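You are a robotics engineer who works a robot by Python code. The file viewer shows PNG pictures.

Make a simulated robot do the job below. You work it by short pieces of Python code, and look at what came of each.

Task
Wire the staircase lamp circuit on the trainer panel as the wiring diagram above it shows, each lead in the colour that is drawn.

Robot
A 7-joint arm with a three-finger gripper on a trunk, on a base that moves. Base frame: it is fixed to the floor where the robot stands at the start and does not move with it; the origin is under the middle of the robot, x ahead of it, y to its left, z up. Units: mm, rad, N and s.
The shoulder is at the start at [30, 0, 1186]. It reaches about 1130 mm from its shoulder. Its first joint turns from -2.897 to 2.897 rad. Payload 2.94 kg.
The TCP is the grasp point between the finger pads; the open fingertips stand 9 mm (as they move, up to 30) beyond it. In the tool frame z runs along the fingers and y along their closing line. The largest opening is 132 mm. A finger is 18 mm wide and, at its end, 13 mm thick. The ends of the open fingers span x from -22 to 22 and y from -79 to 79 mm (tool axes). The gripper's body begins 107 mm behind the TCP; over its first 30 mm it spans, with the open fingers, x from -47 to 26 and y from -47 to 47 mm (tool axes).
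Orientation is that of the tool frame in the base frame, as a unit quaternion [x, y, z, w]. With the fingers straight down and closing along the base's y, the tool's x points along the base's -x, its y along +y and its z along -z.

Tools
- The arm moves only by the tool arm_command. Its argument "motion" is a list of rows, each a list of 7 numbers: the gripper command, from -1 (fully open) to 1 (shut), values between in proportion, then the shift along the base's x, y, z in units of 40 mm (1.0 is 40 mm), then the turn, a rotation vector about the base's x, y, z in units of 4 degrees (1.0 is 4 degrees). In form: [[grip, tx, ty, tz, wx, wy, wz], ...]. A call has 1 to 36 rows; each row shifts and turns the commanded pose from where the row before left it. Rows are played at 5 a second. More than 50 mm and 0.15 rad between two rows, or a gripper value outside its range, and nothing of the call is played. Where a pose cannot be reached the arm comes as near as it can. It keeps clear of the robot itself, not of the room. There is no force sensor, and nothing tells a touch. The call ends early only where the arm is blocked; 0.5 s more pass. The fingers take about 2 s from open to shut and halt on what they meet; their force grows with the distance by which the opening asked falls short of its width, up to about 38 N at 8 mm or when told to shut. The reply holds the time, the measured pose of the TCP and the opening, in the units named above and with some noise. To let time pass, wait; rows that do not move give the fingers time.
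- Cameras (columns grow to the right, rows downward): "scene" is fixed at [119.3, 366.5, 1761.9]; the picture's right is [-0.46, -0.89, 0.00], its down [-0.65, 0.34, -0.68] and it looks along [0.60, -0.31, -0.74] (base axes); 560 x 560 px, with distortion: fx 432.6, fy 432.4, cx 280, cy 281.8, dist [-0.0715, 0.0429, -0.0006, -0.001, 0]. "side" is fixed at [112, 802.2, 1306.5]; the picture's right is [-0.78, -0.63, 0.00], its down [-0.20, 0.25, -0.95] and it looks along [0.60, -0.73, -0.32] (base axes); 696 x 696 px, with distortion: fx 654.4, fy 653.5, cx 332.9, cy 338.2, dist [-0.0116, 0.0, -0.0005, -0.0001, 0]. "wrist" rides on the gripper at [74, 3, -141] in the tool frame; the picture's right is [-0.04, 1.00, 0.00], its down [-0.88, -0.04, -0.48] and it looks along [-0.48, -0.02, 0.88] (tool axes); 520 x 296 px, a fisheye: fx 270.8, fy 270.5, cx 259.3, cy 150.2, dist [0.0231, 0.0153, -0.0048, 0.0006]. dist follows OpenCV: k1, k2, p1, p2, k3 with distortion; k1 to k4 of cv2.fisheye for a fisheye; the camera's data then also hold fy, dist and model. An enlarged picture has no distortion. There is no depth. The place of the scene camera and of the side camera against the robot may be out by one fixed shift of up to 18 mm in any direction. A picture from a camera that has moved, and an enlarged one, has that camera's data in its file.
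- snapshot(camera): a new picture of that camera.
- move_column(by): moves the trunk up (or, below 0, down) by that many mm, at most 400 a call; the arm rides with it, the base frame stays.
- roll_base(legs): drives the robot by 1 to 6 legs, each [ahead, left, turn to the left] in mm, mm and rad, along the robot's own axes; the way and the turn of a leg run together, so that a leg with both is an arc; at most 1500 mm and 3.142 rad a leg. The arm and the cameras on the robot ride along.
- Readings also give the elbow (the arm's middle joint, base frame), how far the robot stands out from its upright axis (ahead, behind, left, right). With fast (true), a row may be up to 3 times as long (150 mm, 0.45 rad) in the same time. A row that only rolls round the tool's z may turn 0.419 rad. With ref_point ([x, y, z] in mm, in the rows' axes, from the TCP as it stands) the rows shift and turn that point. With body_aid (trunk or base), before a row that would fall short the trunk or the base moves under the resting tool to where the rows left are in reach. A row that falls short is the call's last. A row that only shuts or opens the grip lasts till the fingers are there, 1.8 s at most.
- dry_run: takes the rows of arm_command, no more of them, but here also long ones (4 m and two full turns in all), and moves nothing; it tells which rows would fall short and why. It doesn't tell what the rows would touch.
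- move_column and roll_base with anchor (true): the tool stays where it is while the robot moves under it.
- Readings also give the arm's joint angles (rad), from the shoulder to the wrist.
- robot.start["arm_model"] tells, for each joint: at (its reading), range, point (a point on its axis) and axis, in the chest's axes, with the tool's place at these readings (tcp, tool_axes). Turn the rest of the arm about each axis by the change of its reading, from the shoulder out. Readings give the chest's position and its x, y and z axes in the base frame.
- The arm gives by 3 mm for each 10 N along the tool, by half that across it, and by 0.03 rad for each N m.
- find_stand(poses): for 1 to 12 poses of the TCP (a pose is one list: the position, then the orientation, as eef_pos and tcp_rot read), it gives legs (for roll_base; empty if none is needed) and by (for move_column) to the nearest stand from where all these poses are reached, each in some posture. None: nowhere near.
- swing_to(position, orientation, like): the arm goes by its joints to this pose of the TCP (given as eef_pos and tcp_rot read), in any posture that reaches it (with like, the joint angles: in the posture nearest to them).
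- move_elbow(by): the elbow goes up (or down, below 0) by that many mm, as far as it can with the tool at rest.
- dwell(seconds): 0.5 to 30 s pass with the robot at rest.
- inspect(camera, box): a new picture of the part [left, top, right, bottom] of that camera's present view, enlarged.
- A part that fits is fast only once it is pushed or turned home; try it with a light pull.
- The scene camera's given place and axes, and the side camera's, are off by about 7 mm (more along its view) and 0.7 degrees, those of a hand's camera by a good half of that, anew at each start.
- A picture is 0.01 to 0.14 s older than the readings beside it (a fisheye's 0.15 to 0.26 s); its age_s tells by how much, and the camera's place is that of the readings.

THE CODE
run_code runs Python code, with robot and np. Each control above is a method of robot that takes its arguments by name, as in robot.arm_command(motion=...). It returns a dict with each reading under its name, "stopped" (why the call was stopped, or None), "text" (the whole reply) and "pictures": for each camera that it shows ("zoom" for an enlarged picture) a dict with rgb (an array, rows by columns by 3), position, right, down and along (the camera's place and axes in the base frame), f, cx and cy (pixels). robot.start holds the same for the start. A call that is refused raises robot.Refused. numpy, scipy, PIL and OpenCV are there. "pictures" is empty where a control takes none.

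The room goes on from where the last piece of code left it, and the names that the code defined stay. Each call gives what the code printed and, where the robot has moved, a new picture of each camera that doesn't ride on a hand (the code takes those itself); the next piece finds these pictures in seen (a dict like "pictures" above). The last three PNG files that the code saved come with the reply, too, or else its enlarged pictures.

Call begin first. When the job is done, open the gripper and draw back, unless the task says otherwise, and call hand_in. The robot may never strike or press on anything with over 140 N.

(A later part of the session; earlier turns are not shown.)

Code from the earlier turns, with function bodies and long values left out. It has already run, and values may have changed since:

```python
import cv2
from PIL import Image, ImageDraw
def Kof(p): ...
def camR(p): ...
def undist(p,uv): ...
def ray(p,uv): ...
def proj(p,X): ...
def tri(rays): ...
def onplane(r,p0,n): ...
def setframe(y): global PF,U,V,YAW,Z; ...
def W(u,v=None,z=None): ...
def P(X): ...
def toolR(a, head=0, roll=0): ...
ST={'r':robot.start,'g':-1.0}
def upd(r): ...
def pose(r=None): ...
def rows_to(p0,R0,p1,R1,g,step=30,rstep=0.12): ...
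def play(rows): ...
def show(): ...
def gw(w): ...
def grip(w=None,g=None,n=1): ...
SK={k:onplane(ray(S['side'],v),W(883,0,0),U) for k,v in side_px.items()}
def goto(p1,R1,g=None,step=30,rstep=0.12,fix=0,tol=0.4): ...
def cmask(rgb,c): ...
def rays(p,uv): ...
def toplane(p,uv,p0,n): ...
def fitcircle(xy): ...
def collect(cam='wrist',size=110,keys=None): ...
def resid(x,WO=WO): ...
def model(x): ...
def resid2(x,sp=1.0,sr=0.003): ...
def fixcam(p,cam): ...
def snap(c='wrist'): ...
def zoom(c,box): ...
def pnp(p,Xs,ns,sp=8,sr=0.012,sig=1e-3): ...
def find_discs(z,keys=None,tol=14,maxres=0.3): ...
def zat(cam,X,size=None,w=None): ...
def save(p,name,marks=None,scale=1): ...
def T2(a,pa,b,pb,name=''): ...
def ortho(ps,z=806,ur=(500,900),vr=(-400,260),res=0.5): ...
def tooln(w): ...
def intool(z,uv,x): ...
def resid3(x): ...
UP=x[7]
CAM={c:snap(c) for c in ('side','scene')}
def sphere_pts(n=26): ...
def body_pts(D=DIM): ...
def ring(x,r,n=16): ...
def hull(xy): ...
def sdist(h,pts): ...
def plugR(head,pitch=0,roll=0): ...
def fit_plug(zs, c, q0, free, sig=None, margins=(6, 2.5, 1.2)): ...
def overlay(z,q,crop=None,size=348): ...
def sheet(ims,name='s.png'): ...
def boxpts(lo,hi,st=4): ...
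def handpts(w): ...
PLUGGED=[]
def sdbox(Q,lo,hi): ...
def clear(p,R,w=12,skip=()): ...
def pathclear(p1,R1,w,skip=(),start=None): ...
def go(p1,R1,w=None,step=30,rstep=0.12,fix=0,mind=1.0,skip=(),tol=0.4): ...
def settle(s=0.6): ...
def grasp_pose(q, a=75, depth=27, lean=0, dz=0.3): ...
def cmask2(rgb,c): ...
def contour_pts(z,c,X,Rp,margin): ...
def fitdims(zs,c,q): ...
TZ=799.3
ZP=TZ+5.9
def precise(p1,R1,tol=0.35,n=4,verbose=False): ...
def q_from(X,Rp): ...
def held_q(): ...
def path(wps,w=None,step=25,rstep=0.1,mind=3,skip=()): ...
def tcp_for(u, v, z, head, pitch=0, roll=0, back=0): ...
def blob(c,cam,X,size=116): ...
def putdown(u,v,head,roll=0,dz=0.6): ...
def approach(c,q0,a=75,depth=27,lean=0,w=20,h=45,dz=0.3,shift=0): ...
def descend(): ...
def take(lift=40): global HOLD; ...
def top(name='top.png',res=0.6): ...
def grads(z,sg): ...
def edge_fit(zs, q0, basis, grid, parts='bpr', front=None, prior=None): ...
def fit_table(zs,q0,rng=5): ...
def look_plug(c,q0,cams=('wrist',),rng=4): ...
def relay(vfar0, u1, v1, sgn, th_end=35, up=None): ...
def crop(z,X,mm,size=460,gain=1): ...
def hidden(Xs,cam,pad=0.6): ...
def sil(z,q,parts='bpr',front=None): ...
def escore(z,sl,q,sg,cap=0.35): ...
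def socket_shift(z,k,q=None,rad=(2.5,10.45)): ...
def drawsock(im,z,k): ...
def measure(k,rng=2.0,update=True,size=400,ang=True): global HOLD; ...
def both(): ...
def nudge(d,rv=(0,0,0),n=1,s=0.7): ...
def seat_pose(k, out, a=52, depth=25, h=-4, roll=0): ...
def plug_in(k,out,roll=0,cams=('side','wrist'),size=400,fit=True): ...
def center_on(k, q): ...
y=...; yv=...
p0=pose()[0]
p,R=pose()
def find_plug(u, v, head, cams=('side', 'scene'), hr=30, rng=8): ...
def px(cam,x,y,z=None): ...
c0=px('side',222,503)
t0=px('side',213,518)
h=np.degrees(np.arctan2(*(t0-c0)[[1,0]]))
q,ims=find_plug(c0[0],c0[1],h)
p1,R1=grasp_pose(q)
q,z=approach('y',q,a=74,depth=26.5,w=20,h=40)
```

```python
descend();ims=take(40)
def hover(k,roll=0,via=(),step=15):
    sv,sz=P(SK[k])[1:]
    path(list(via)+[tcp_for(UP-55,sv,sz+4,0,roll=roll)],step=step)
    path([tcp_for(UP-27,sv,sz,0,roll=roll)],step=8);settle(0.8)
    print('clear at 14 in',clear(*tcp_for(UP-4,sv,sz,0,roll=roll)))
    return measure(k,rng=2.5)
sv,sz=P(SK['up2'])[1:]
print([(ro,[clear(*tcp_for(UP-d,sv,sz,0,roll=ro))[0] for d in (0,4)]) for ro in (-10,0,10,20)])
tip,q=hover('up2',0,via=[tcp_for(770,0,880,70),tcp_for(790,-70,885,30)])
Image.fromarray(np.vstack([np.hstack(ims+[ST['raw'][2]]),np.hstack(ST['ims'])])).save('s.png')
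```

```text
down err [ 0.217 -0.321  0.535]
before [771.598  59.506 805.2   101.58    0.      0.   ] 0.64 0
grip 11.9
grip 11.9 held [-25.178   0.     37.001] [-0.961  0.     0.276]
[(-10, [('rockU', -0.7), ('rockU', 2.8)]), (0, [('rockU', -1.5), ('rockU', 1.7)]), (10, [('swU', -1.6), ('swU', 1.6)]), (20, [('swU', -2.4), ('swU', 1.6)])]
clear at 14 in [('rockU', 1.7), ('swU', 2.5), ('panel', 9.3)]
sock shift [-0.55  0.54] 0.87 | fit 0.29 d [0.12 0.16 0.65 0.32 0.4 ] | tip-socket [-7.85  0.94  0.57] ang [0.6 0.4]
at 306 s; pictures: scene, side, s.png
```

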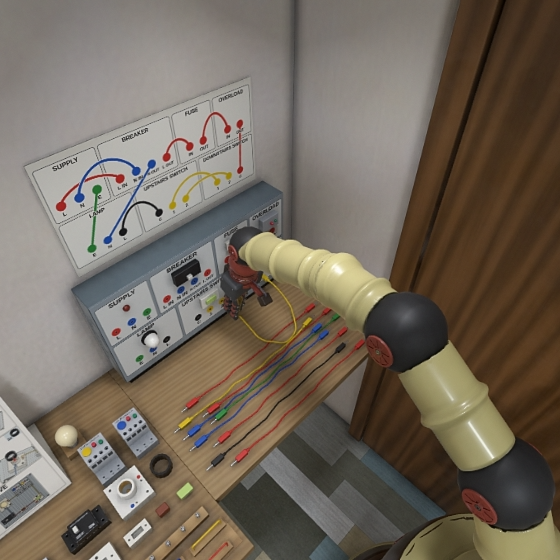

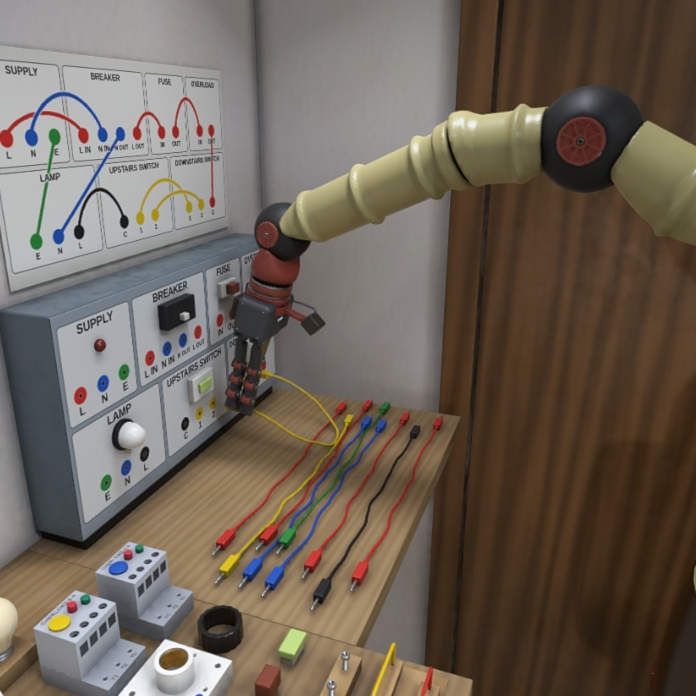

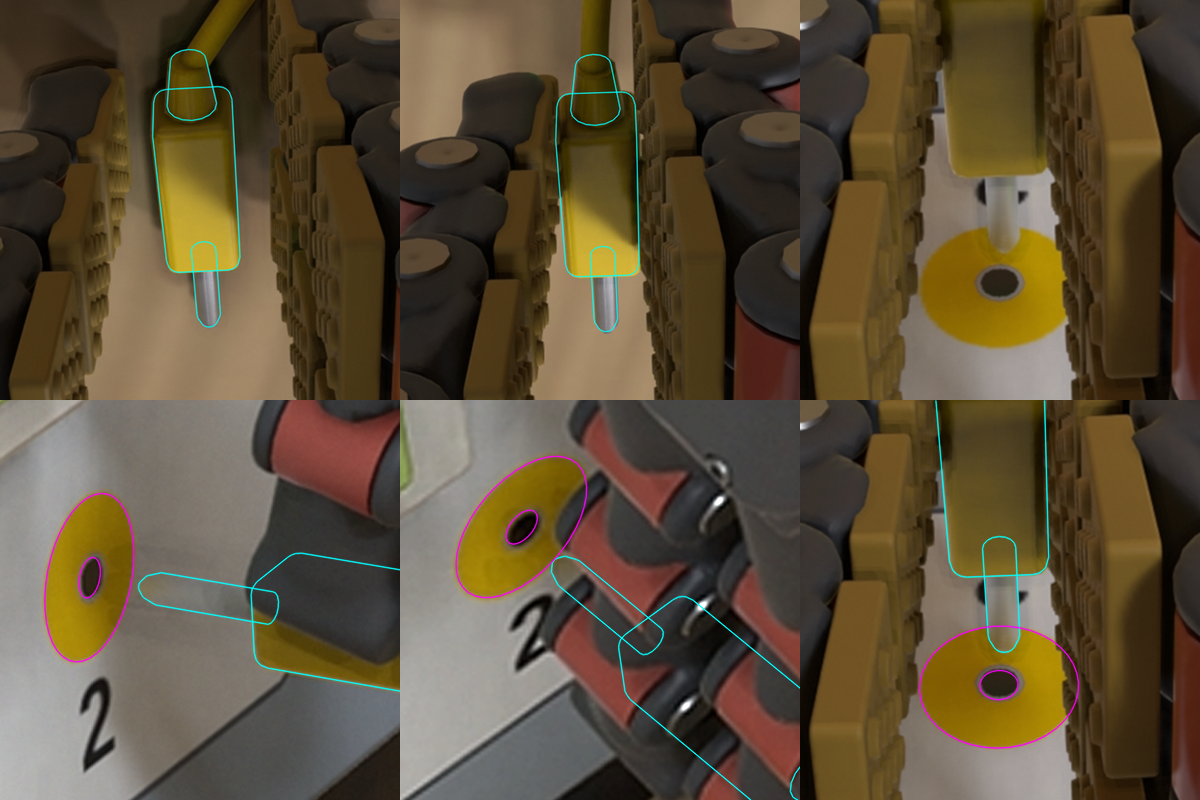

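```python
def enter(k,tip,q,deep=12.5):
    rv=np.array([0,q[4],-q[3]])
    if np.abs(rv).max()>1.5:
        sv,sz=P(SK[k])[1:];p1,R1=tcp_for(UP-25,sv,sz,0,roll=q[5]);go(p1,R1,step=3,rstep=0.03);settle(0.8);tip,q=measure(k)
    for i in range(5):
        nudge([-2.8-tip[0],-tip[1],-tip[2]],n=3);tip,q=measure(k,ang=False,rng=1.5)
        if np.hypot(tip[1],tip[2])<0.75 and tip[0]>-4.5: break
    else: raise Exception('not centred')
    c=clear(*tcp_for(UP-18+deep,*P(SK[k])[1:],0,roll=q[5]));print('clear',c)
    if c[0][1]<1.5: raise Exception('too close')
    p0=pose()[0];t0=tip[0];nudge([5-t0,-tip[1]*0.6,-tip[2]*0.6],n=6);adv=P(pose()[0]-p0);print('cmd',round(5-t0,1),'read',adv)
    tip,q=measure(k,update=False,ang=False,rng=1.5)
    if tip[0]<2.5: raise Exception('pin did not enter')
    nudge([deep-5,0,0],n=6);print('cmd',round(deep-t0,1),'read',P(pose()[0]-p0))
    tip,q=measure(k,update=False,ang=False,rng=1.5);return tip,q
tip,q=enter('up2',tip,q);both()
```

```text
sock shift [-0.15 -0.71] 0.86 | fit 0.38 d [0.5  1.46 0.22 0.   0.  ] | tip-socket [-1.95  0.25 -0.31] ang [0.6 0.4]
clear [('rockU', 3.6), ('swU', 4.5), ('panel', 11.3)]
cmd 7.0 read [5.937 0.821 1.7  ]
sock shift [ 0.79 -0.03] 0.84 | fit 0.41 d [ 0.88 -1.43 -1.48  0.    0.  ] | tip-socket [ 4.81 -0.19 -0.17] ang [0.7 0.3]
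cmd 14.5 read [13.988 -0.93   1.   ]
sock shift [ 1.48 -0.04] 0.78 | fit 0.34 d [-0.64  0.06 -0.69  0.    0.  ] | tip-socket [11.28 -0.44 -0.18] ang [0.7 0.2]
at 312 s; pictures: scene, side, s.png
```

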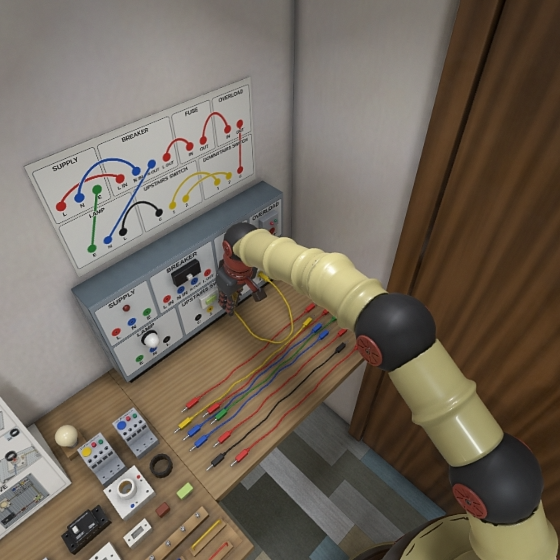

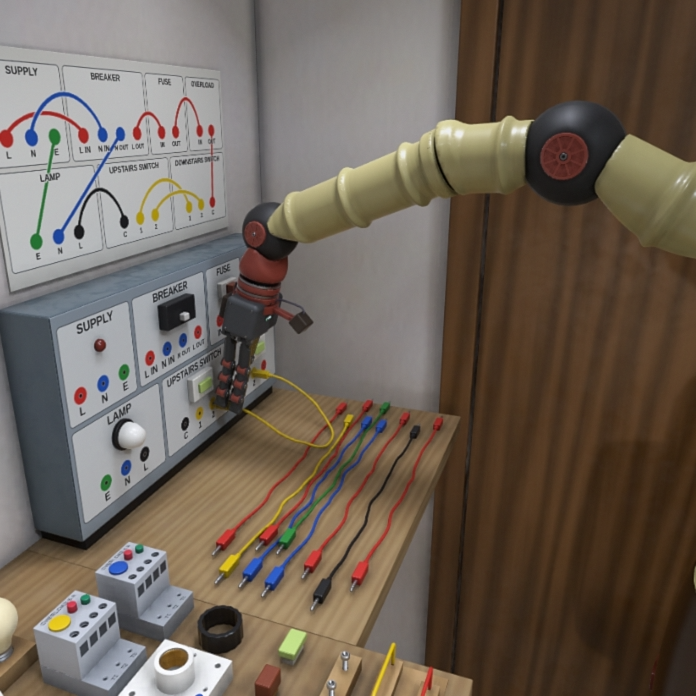

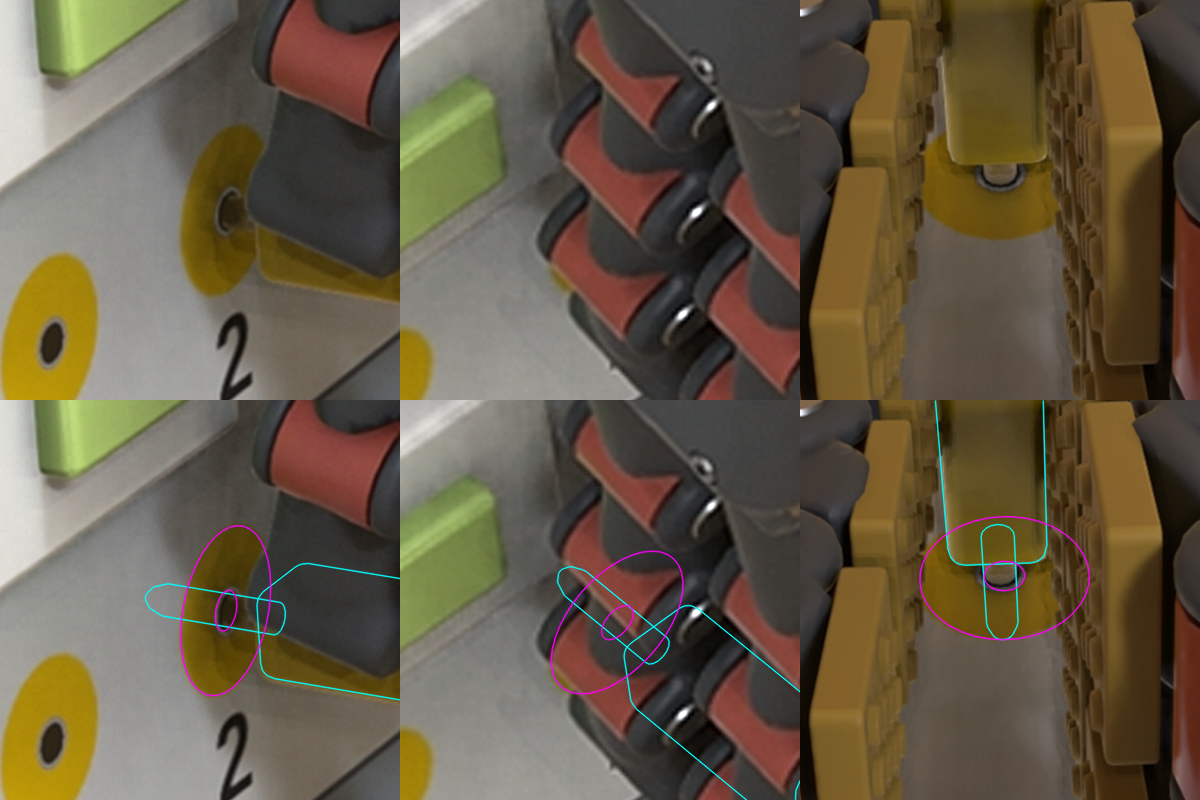

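```python
def seat(k,out,roll=0,a=58,back=(70,20)):
    grip(20,n=2);settle(0.5)
    p1,R1=seat_pose(k,out,a,roll=roll);print('seat clear',clear(*seat_pose(k,0,a,roll=roll),w=20));go(p1,R1,step=3,rstep=0.04);settle()
    o,q=plug_in(k,out,roll);im0=ST['ims'][1]
    if abs(o-out)>3 or abs(q[4])>8 or abs(q[3])>8: both();raise Exception('plug not as expected')
    y,yv=center_on(k,q)
    if abs(y)>0.7: nudge(y*yv)
    grip(8,n=2);grip(g=1,n=2);settle(0.5);gwid=ST['r']['grip_width']
    if not 10.5<gwid<13.5: raise Exception('grip %s'%gwid)
    p0=pose()[0];tot=max(o,out)+4.5;log=[];c=0
    for d in (tot-5,2.5,2.5,-7.5,5,-2.5):
        nudge([d,0,0],n=max(2,int(abs(d)/1.5)),s=0.5);c+=d;log.append((round(c,1),round(float(P(pose()[0]-p0)[0]),1)))
    print('y',round(y,1),'grip',gwid,'push (commanded, read)',[(float(a),b) for a,b in log])
    grip(21,n=2);settle(0.5);PLUGGED.append(k)
    p,R=pose();go(p-R[:,2]*25+plugR(0,0,roll)[:,2]*10,R,step=6,skip=(k,));go(p-R[:,2]*back[0]+Z*back[1],R,step=15,skip=(k,));settle()
    o,q=plug_in(k,0.5,roll,cams=('side','scene','wrist'),size=340)
    sheet([cv2.resize(im0,(340,340))]+ST['ims'])
seat('up2',18-tip[0])
```

```text
seat clear [('swU', 6.2), ('panel', 6.3), ('rockU', 8.6)]
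up2 proud by 6.62 ang [ 0.4  0.7 -0.5] fit 0.49
y -1.9 grip 11.8 push (commanded, read) [(6.2, 3.0), (8.7, 6.3), (11.2, 6.7), (3.7, 6.2), (8.7, 6.2), (6.2, 6.1)]
up2 proud by 0.7 ang [-1.2 -0.2 -0.5] fit 0.77
at 334 s; pictures: scene, side, s.png
```

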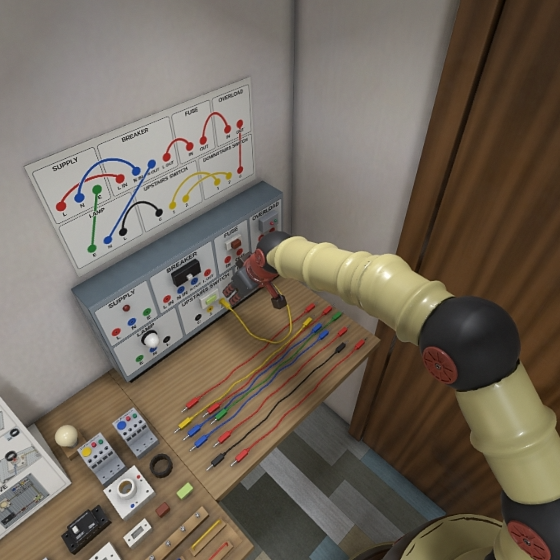

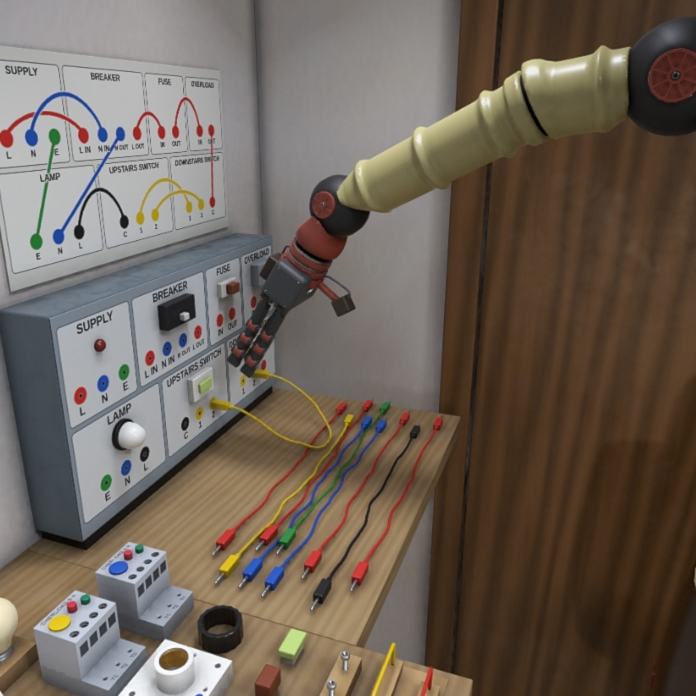

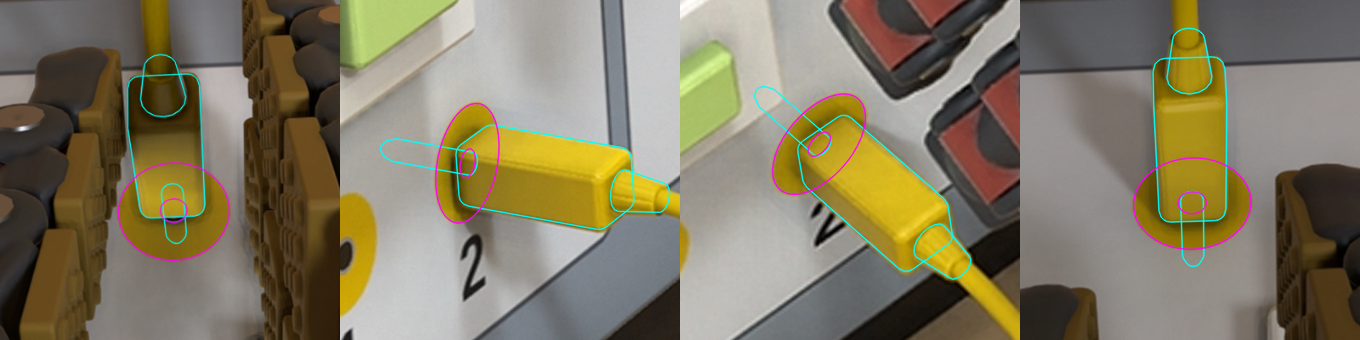

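```python
go(W(700,40,1000),toolR(70,30));go(W(700,120,930),toolR(75,90))
q,z=approach('y',[700,174,ZP,90,0,0],a=75,depth=27,w=19,h=40)
descend();ims=take(30)
sheet([overlay(z,q,None,400)]+ims)
```

```text
seen [700.7   173.103 805.2    90.054   0.      0.   ] 0.66 0
seen [697.706 173.326 805.2    90.325   0.      0.   ] 0.65 0
down err [-0.112  1.361 -0.247]
down err [-1.082  0.307  1.153]
before [698.997 173.011 805.2    90.235   0.      0.   ] 0.63 0
grip 12.0
grip 12.0 held [-24.428   0.     34.853] [-0.966  0.     0.26 ]
at 352 s; pictures: scene, side, s.png
```

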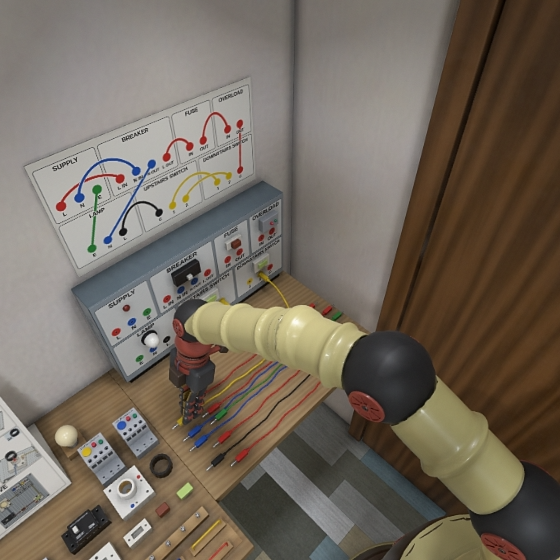

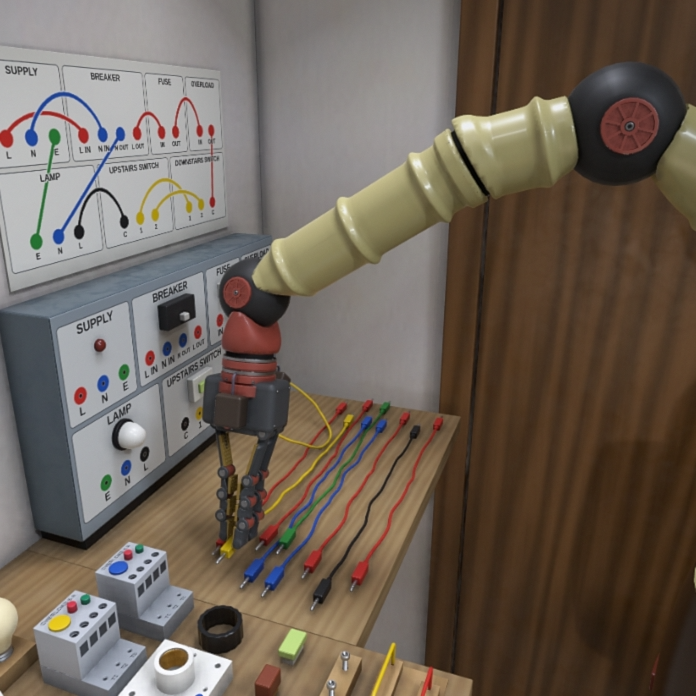

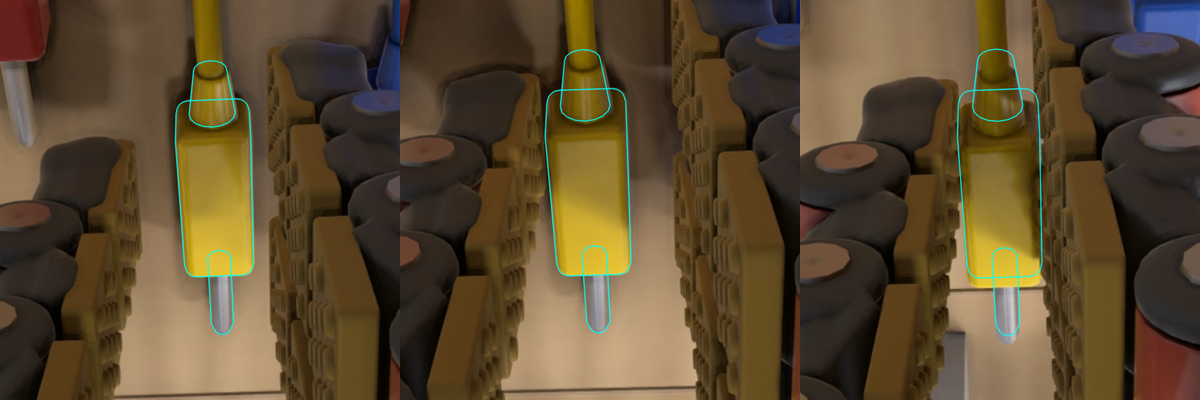

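```python
def descend():
    c,q,a,depth,lean,dz,shift=ST['ap']
    p1,R1=grasp_pose(q,a,depth,lean,dz);p1=p1+R1[:,1]*shift
    c=pathclear(p1,R1,ST['r']['grip_width'],('table',))
    if c[1]<1: raise Exception('too close %s'%(c,))
    p,R=pose();play(rows_to(p,R,p1+Z*12,R1,ST['g'],3)+rows_to(p1+Z*12,R1,p1,R1,ST['g'],2));settle(0.6)
    q,e,n,zs=look_plug(c,q,rng=3);p,R=pose();y=(W(q[:3])-15*plugR(q[3])[:,0]-p)@R[:,1];print('down err',P(p-p1).round(1),'y',round(y,1))
    if abs(y)>1.5: nudge(P(R[:,1])*y*[1,1,0])
def peel_wps(vfar0,u0,sgn,ths=(15,30,45,60,75,85)):
    return [tcp_for(u0,vfar0+sgn*358*np.cos(np.radians(th)),ZP+358*np.sin(np.radians(th)),90*sgn,pitch=th*0.2,roll=-sgn*(5+th*0.35),back=38) for th in ths]
path(peel_wps(-242,690,1,(15,30)),step=20);settle()
save(zoom('side',[250,370,420,540]),'a.png')
```

```text
at 355 s; pictures: scene, side, a.png
```

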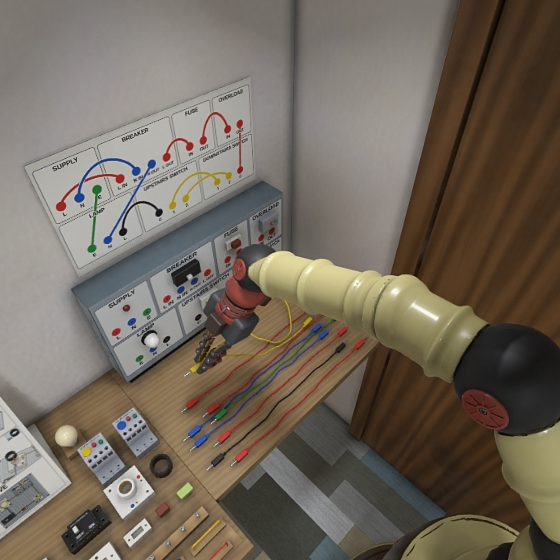

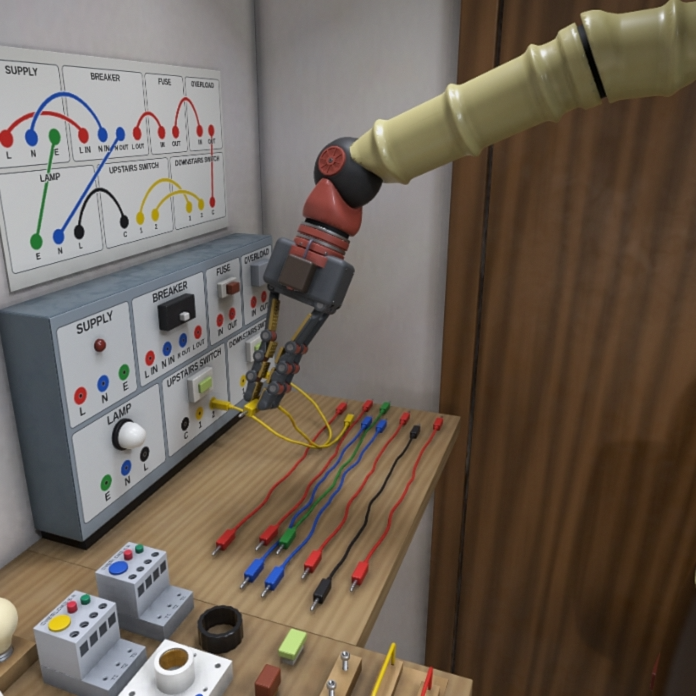

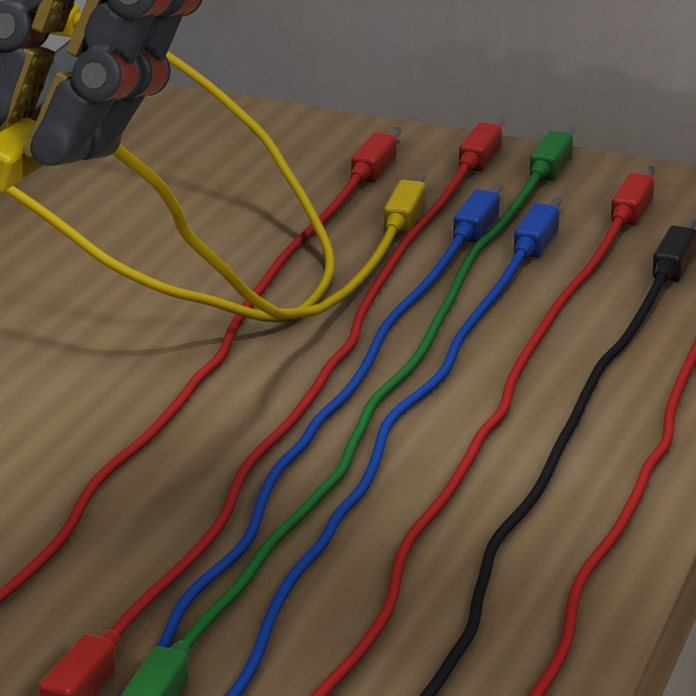

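```python
path(peel_wps(-242,675,1,(45,60,75,85)),step=20)
path([tcp_for(675,-232,ZP+400,90,pitch=20,roll=-38,back=38),tcp_for(675,-225,ZP+452,90,pitch=20,roll=-40,back=38),tcp_for(670,-215,ZP+490,80,pitch=20,roll=-40,back=38)],step=7);settle(1);show()
```

```text
t 365.6 tcp(uvz) [ 649.873 -214.701 1318.4  ] zaxis [ 0.694  0.384 -0.609] grip 12.0 q [0.307, 0.023, 0.311, 1.189, 0.855, 1.25, -2.114] elbow [145.6, -35.9, 1422.9] trunk [-65.0, 475.0]
at 366 s; pictures: scene, side
```

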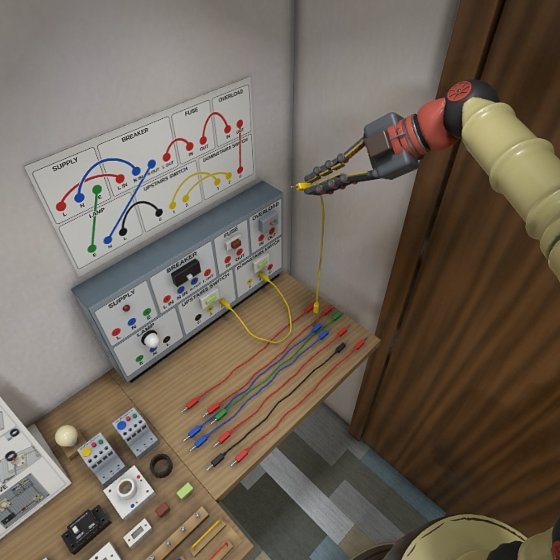

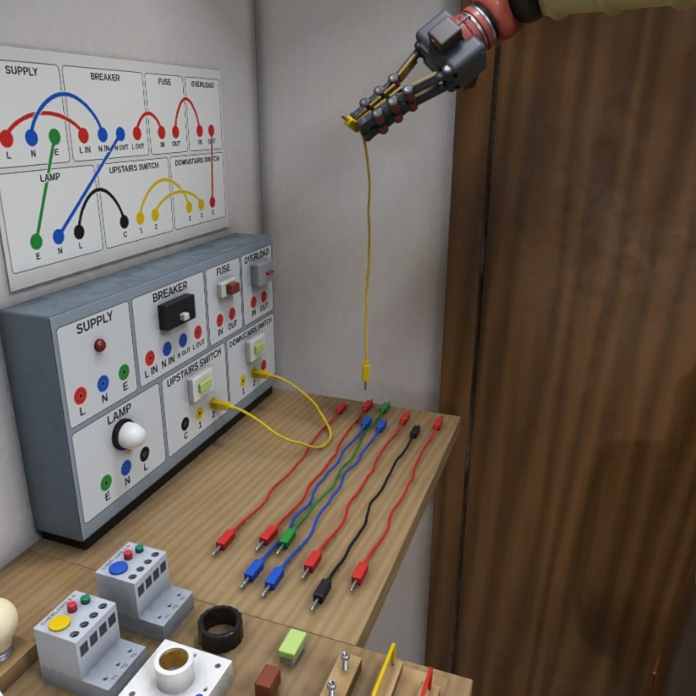

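```python
def lay(u1,v1,sgn,th_end=45,wait=7):
    hd=90*sgn;ue=u1-8;ve=v1-sgn*56+sgn*40
    path([tcp_for(ue,ve,ZP+450,hd,pitch=20,roll=-sgn*35,back=38)],step=6);settle(wait)
    zt=TZ+422
    path([tcp_for(ue,ve,zt+3,hd,pitch=20,roll=-sgn*33,back=38),tcp_for(ue,ve+sgn*15,zt-6,hd,pitch=20,roll=-sgn*33,back=38),tcp_for(ue+3,ve+sgn*50,zt-24,hd,pitch=20,roll=-sgn*28,back=38)],step=6)
    path([tcp_for(u1,v1+sgn*372*np.cos(np.radians(th)),ZP+372*np.sin(np.radians(th)),hd,pitch=th*0.25,roll=-sgn*th*0.3,back=38) for th in np.linspace(75,th_end,5)],step=15)
path([tcp_for(690,-130,ZP+490,30,pitch=30,roll=-18,back=38),tcp_for(720,-50,ZP+490,-30,pitch=30,roll=18,back=38),tcp_for(750,20,ZP+475,-85,pitch=20,roll=38,back=38)],step=8,rstep=0.07)
lay(778,30,-1,th_end=48)
print([(ro,[clear(*tcp_for(UP-d,*P(SK['dn1'])[1:],0,roll=ro))[0] for d in (0,5)]) for ro in (-10,-5,0,10)])
tip,q=hover('dn1',-5,via=[tcp_for(800,-214,980,-40),tcp_for(815,-214,910,-5)]);both()
```

```text
[(-10, [('fuse', 1.5), ('fuse', 6.5)]), (-5, [('fuse', 1.5), ('fuse', 6.5)]), (0, [('panel', 3.9), ('fuse', 7.2)]), (10, [('ovl', 2.6), ('ovbtn', 7.1)])]
clear at 14 in [('fuse', 5.5), ('panel', 7.9), ('rockD', 12.7)]
sock shift [-0.72 -0.12] 0.9 | fit 0.3 d [ 2.01  0.31 -0.36 -0.5   0.66] | tip-socket [-7.06  0.24 -0.27] ang [-0.3  1.1]
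at 399 s; pictures: scene, side, s.png
```

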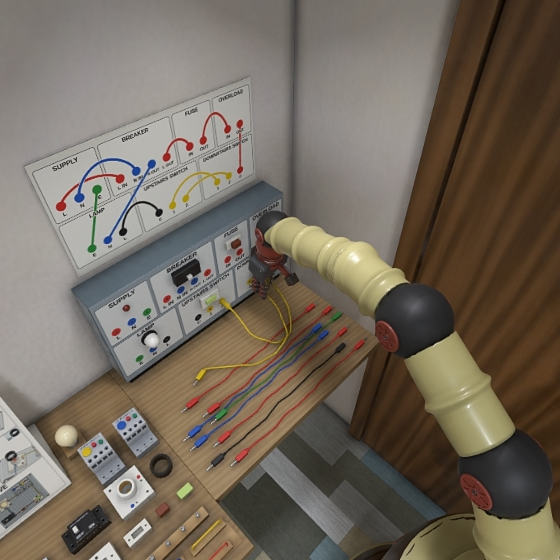

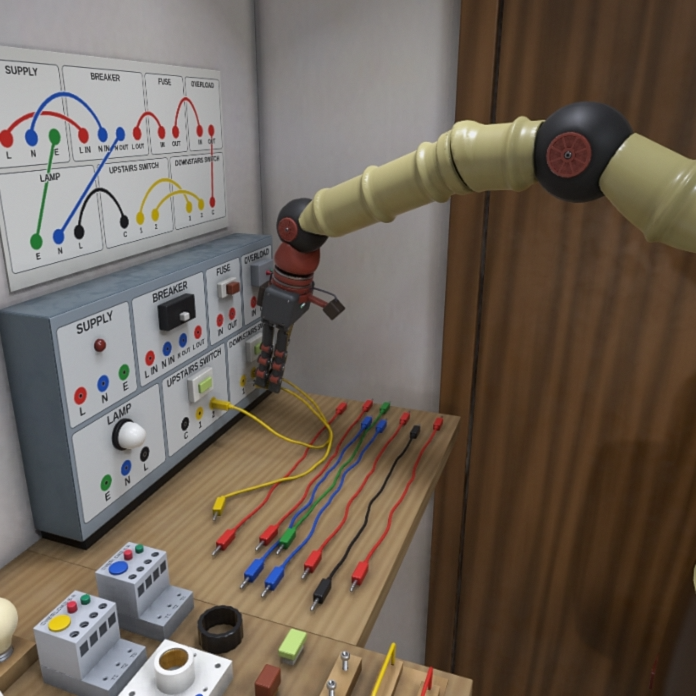

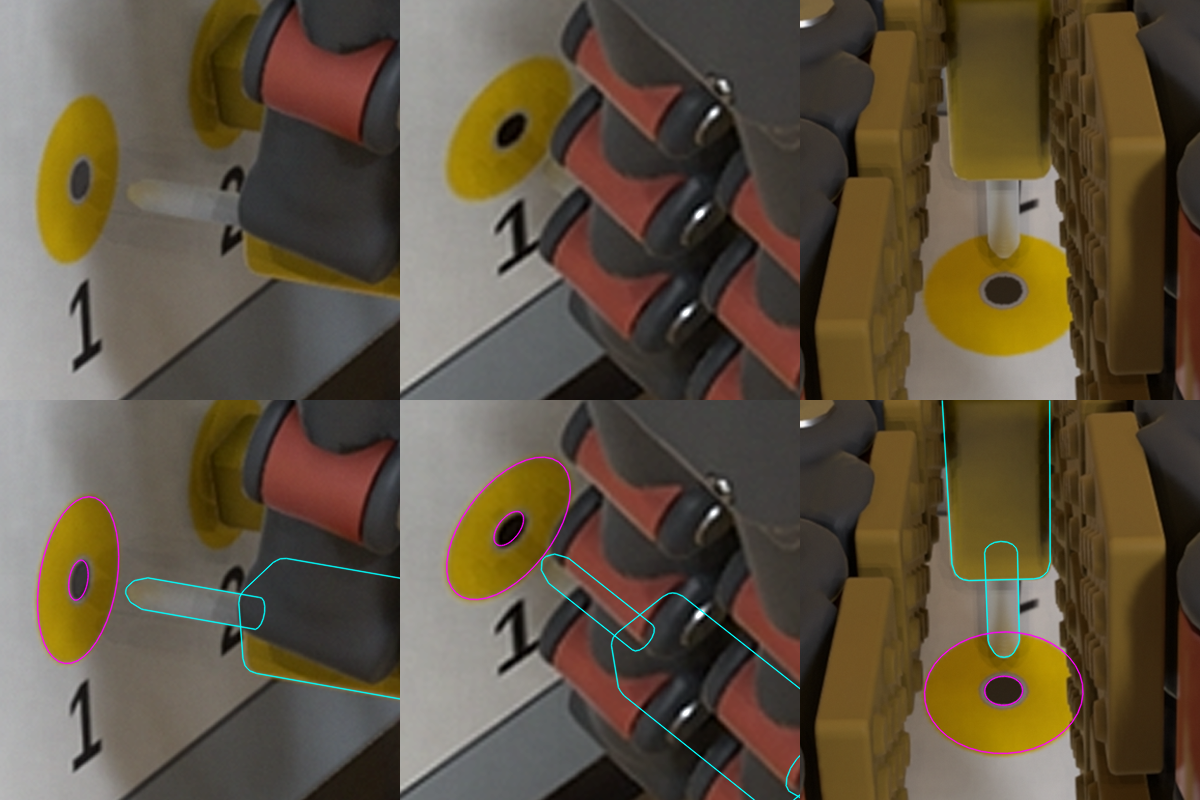

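```python
tip,q=enter('dn1',tip,q)
seat('dn1',18-tip[0],roll=-5)
```

```text
sock shift [-0.23  0.29] 0.86 | fit 0.37 d [ 0.17  0.42 -0.11  0.    0.  ] | tip-socket [-3.3   0.39 -0.38] ang [-0.2  1. ]
clear [('fuse', 7.2), ('panel', 11.5), ('plug_dn2', 12.2)]
cmd 8.3 read [ 8.357 -0.798  0.7  ]
sock shift [-0.29 -0.77] 0.86 | fit 0.36 d [ 0.4   0.07 -0.53  0.    0.  ] | tip-socket [ 5.45 -0.3  -0.23] ang [-0.1  0.9]
cmd 15.8 read [15.719 -0.121  0.8  ]
sock shift [-0.23 -0.07] 0.93 | fit 0.28 d [-0.71 -0.45 -0.34  0.    0.  ] | tip-socket [11.66 -0.46 -0.01] ang [-0.5  0.9]
seat clear [('panel', 6.3), ('plug_dn2', 8.1), ('swD', 17.7)]
dn1 proud by 6.42 ang [-0.5  0.6 -5.8] fit 0.49
y -2.1 grip 11.9 push (commanded, read) [(5.9, 1.6), (8.4, 5.6), (10.9, 6.8), (3.4, 5.8), (8.4, 5.9), (5.9, 5.8)]
dn1 proud by 1.24 ang [ 0.6  0.2 -2.7] fit 0.78
at 427 s; pictures: scene, side, s.png
```

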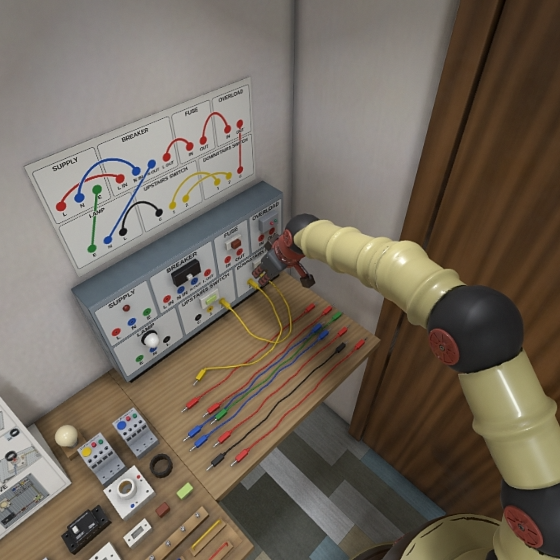

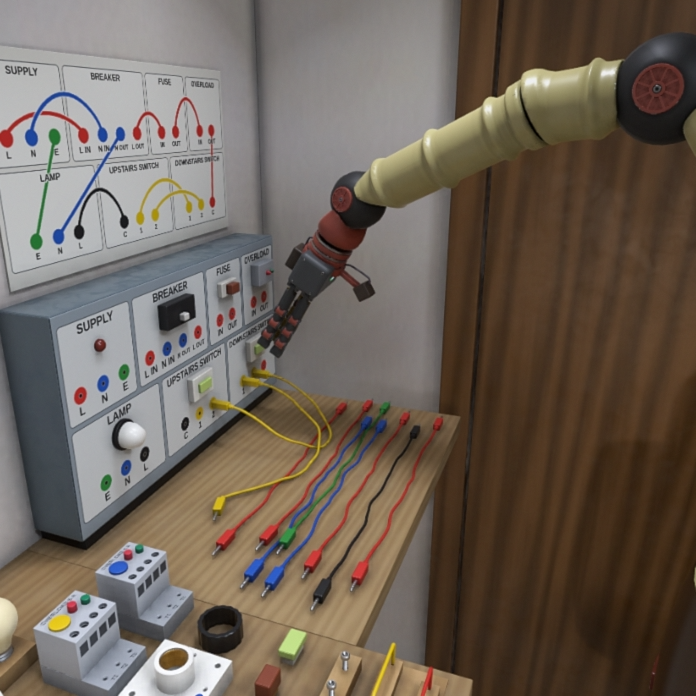

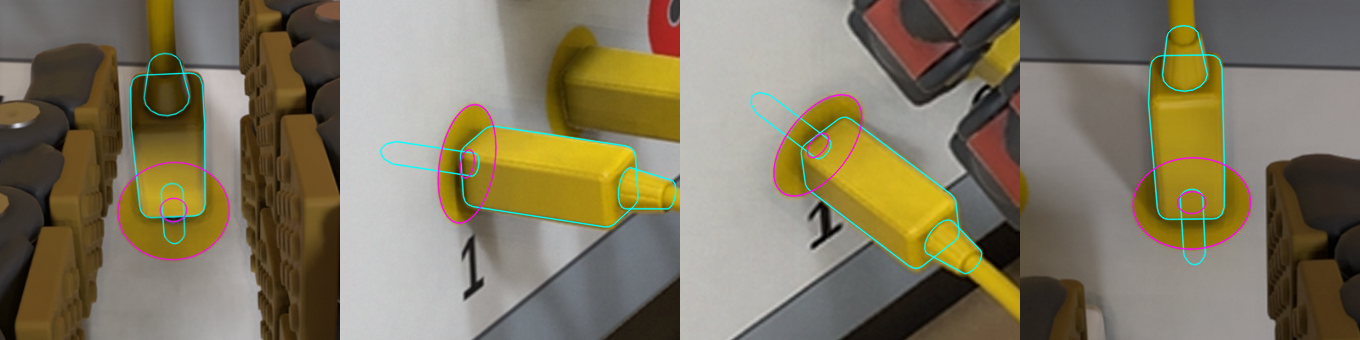

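```python
def push_home(k,o,roll,q,test=True):
    y,yv=center_on(k,q)
    if abs(y)>0.7: nudge(y*yv)
    grip(8,n=2);grip(g=1,n=2);settle(0.5);gwid=ST['r']['grip_width']
    if not 10.5<gwid<13.5: raise Exception('grip %s'%gwid)
    p0=pose()[0];tot=o+5;log=[];c=0
    for d in ((tot-5,2.5,2.5,-7.2,7.7,-5.5) if test else (tot-2.5,3,-5.5)):
        nudge([d,0,0],n=max(2,int(abs(d)/1.5)),s=0.5);c+=d;log.append((round(c,1),round(float(P(pose()[0]-p0)[0]),1)))
    print('y',round(y,1),'grip',gwid,'push (commanded, read)',[(float(a),b) for a,b in log])
    grip(21,n=2);settle(0.5)
    if k not in PLUGGED: PLUGGED.append(k)
def leave(k,roll,back=(70,20)):
    p,R=pose();go(p-R[:,2]*25+plugR(0,0,roll)[:,2]*10,R,step=6,skip=(k,));go(p-R[:,2]*back[0]+plugR(0,0,roll)[:,2]*back[1],R,step=15,skip=(k,));settle()
    o,q=plug_in(k,0.5,roll,cams=('side','scene','wrist'),size=340);return o
def seat(k,out,roll=0,a=58,back=(70,20)):
    grip(20,n=2);settle(0.5)
    p1,R1=seat_pose(k,out,a,roll=roll);c=clear(*seat_pose(k,0,a,roll=roll),w=20);print('seat clear',c)
    if c[0][1]<3: raise Exception('too close')
    go(p1,R1,step=3,rstep=0.04);settle()
    o,q=plug_in(k,out,roll);im0=ST['ims'][1]
    if abs(o-out)>3 or abs(q[4])>8 or abs(q[3])>8: both();raise Exception('plug not as expected')
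    push_home(k,max(o,out)-0.5,roll,q);leave(k,roll,back)
    sheet([cv2.resize(im0,(340,340))]+ST['ims'])
def reseat(k,out,roll=0,a=58):
    p1,R1=seat_pose(k,out,a,roll=roll)
    go(p1-R1[:,2]*25+plugR(0,0,roll)[:,2]*10,R1,w=21,step=12,skip=(k,));settle();go(p1,R1,step=4,skip=(k,));settle()
    o,q=plug_in(k,out,roll);push_home(k,max(out-0.5,0.3),roll,q,test=False);leave(k,roll);sheet(ST['ims'])
reseat('dn1',1.2,-4)
```

```text
dn1 proud by 2.83 ang [ 0.2 -0.5 -4. ] fit 0.44
y 0.1 grip 11.8 push (commanded, read) [(3.2, 0.3), (6.2, 0.4), (0.7, 0.3)]
dn1 proud by 0.42 ang [-0.3 -0.5 -4.4] fit 0.75
at 444 s; pictures: scene, side, s.png
```

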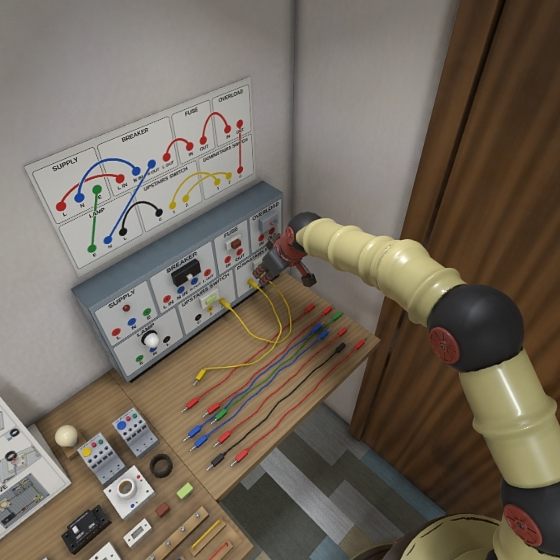

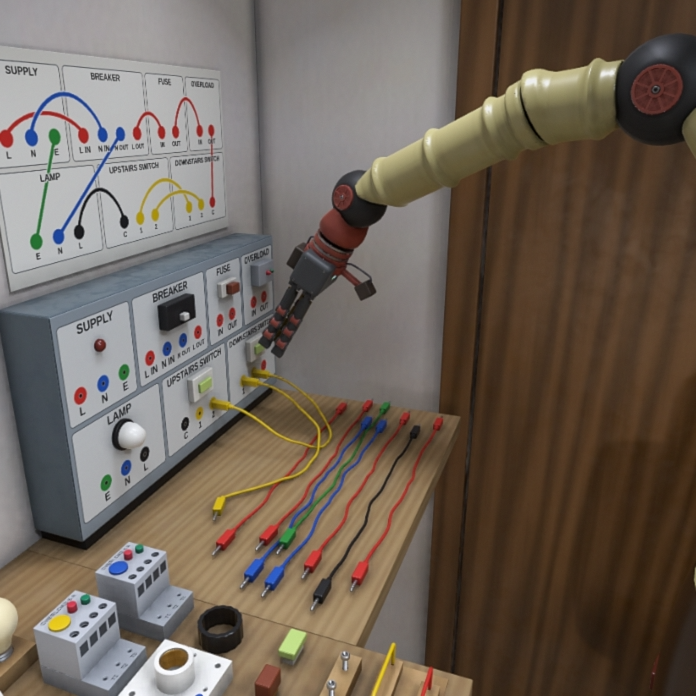

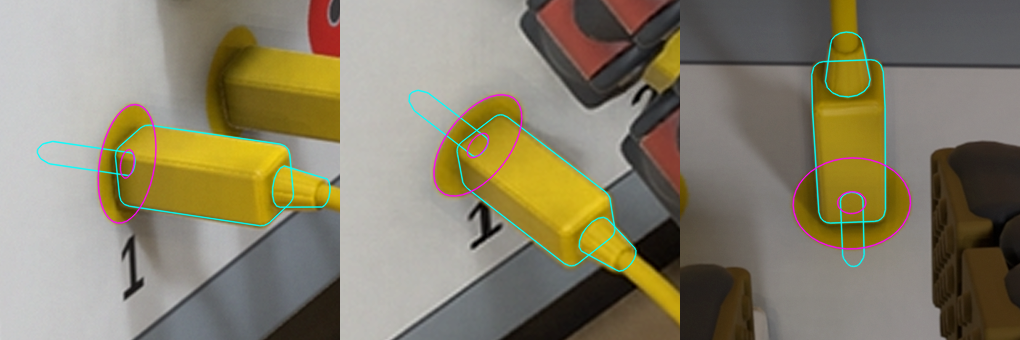

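```python
def rough(cam,body,tip,**kw):
    c0=px(cam,*body);t0=px(cam,*tip);h=np.degrees(np.arctan2(*(t0-c0)[[1,0]]));return find_plug(c0[0],c0[1],h,**kw)
q,ims=rough('side',(219,506),(213,521))
print(clear(*grasp_pose(q),20,skip=('table',)))
go(W(740,-120,990),toolR(70,20));go(W(745,20,930),toolR(75,q[3]))
q,z=approach('y',q,a=75,depth=27,w=20,h=40)
descend();ims2=take(40)
tip,q=hover('up1',0,via=[tcp_for(770,20,890,70),tcp_for(790,-40,890,30)])
Image.fromarray(np.vstack([np.hstack(ims2+[ST['raw'][2]]),np.hstack(ST['ims'])])).save('s.png')
```

```text
found [772.   66.2 805.2 107.8   0.    0. ] 0.76
[('brk', 14.9), ('toggle', 16.4), ('panel', 26.2)]
seen [770.868  65.33  805.2   107.59    0.      0.   ] 0.67 0
seen [771.199  65.864 805.2   107.491   0.      0.   ] 0.66 0
down err [ 0.9 -0.3  4.1] y 0.6
before [770.424  68.547 805.2   107.893   0.      0.   ] 0.61 0
grip 12.5
grip 12.5 held [-29.108   0.     40.684] [-0.967  0.     0.255]
clear at 14 in [('rockU', 4.8), ('swU', 5.8), ('brk', 10.4)]
sock shift [ 1.19 -0.11] 0.65 | fit 0.22 d [ 0.44 -0.57  4.88 -1.91  1.22] | tip-socket [-8.21 -1.81  5.57] ang [-2.2  1.2]
at 467 s; pictures: scene, side, s.png
```

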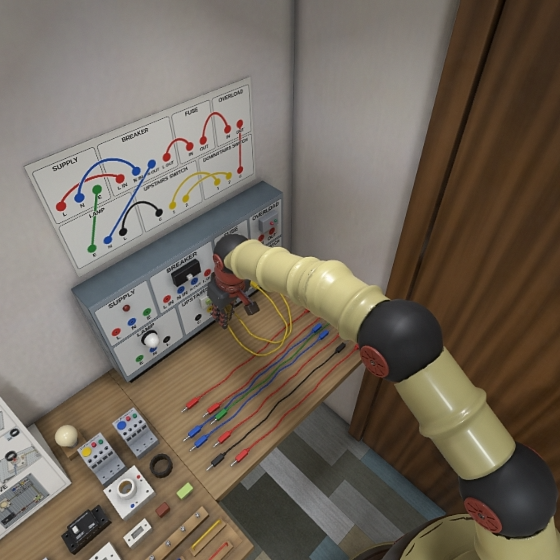

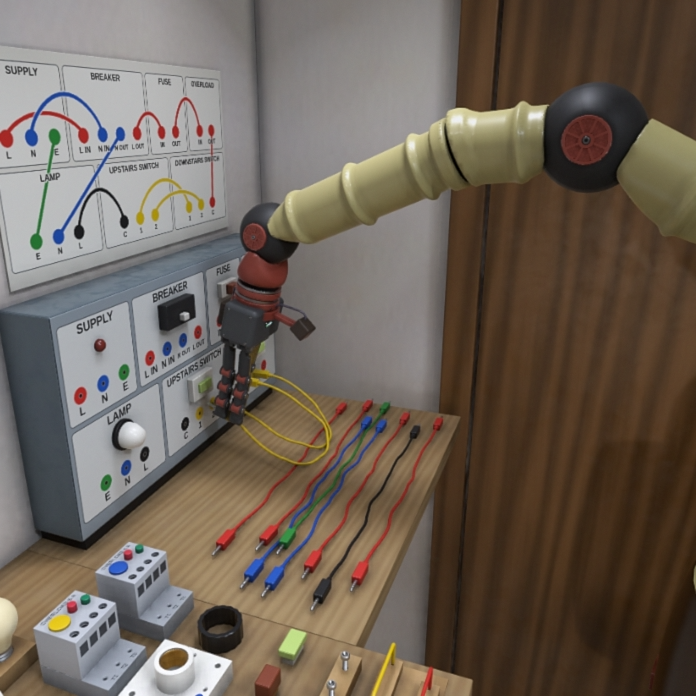

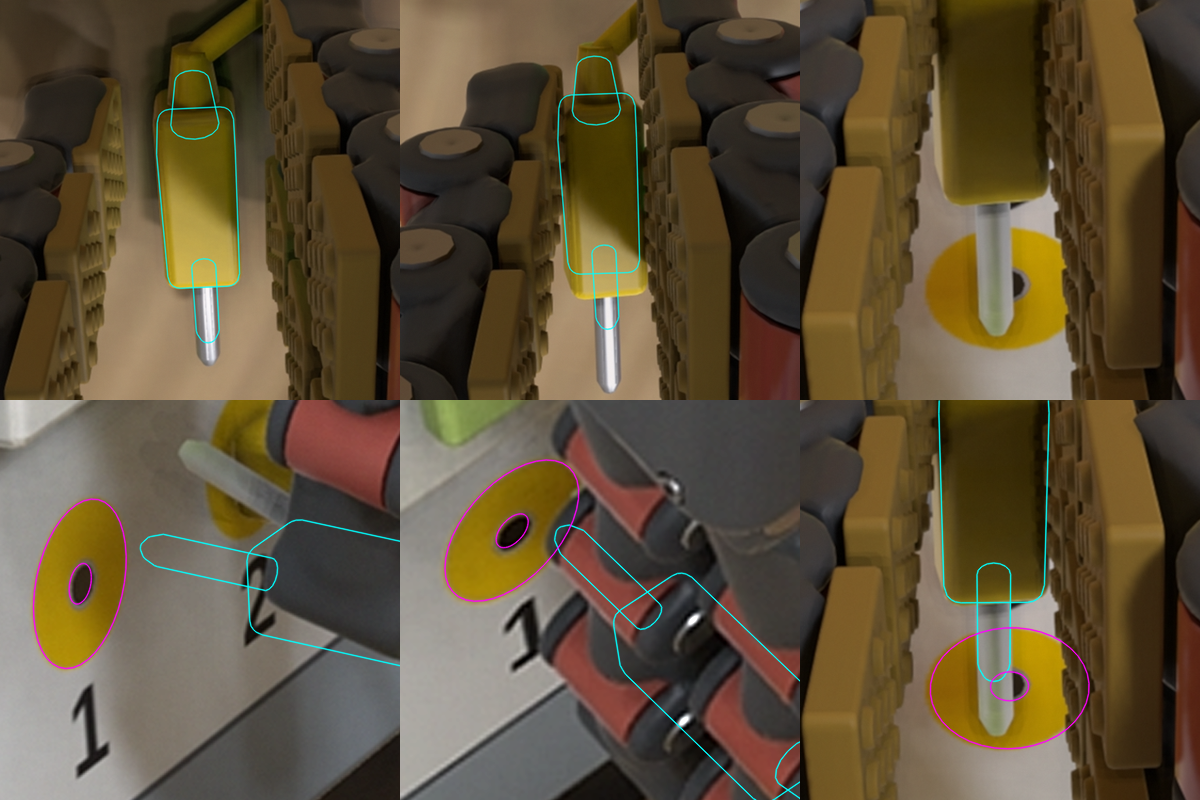

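```python
qh=held_q();Xt=W(qh[:3])+10*U;zs=[zat(cc,Xt) for cc in ('side','wrist')]
best=None
for pit in (12,16,20,24,28):
    q0=qh.copy();q0[4]=pit;q0[:3]+=[-5,0,6]
    q,e=edge_fit(zs,q0,[[0,0,1,0,0,0],[1,0,0,0,0,0],[0,1,0,0,0,0],[0,0,0,3,0,0],[0,0,0,0,3,0]],[np.arange(-5,5.1,0.7),np.arange(-4,4.1,0.7)],parts='pb',front=[-28,-4])
    if best is None or e>best[1]: best=(q,e)
q,e=best;print(q,e);p,R=pose();HOLD=((W(q[:3])-p)@R,R.T@plugR(*q[3:]));print(HOLD)
ims=[overlay(crop(z,Xt,60,400,1.3),q,None,400) for z in zs]
# hand back at its grasping tilt, plug tilted in it
def hand_at(u,v,head,dz): 
    p1,R1=grasp_pose([u,v,ZP,head],75,27);return p1+Z*dz,R1
path([hand_at(815,-65,5,85),hand_at(785,-20,40,80),hand_at(770,20,68,50),hand_at(772,30,68,14),hand_at(782,55,68,6)],step=12,skip=('table',));settle()
qh=held_q();print(qh);ims.append(overlay(zat('wrist',W(qh[:3])-20*plugR(*qh[3:])[:,0],110),qh,None,400));sheet(ims)
```

```text
[847.525 -71.723 887.641  -0.777  24.481   0.161] 0.6751388522489079
(array([-26.936,   0.652,  26.414]), array([[-0.986, -0.007,  0.168],
       [-0.006,  1.   ,  0.003],
       [-0.168,  0.002, -0.986]]))
[780.386  52.777 820.037  67.398  24.65    0.07 ]
at 473 s; pictures: scene, side, s.png
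```

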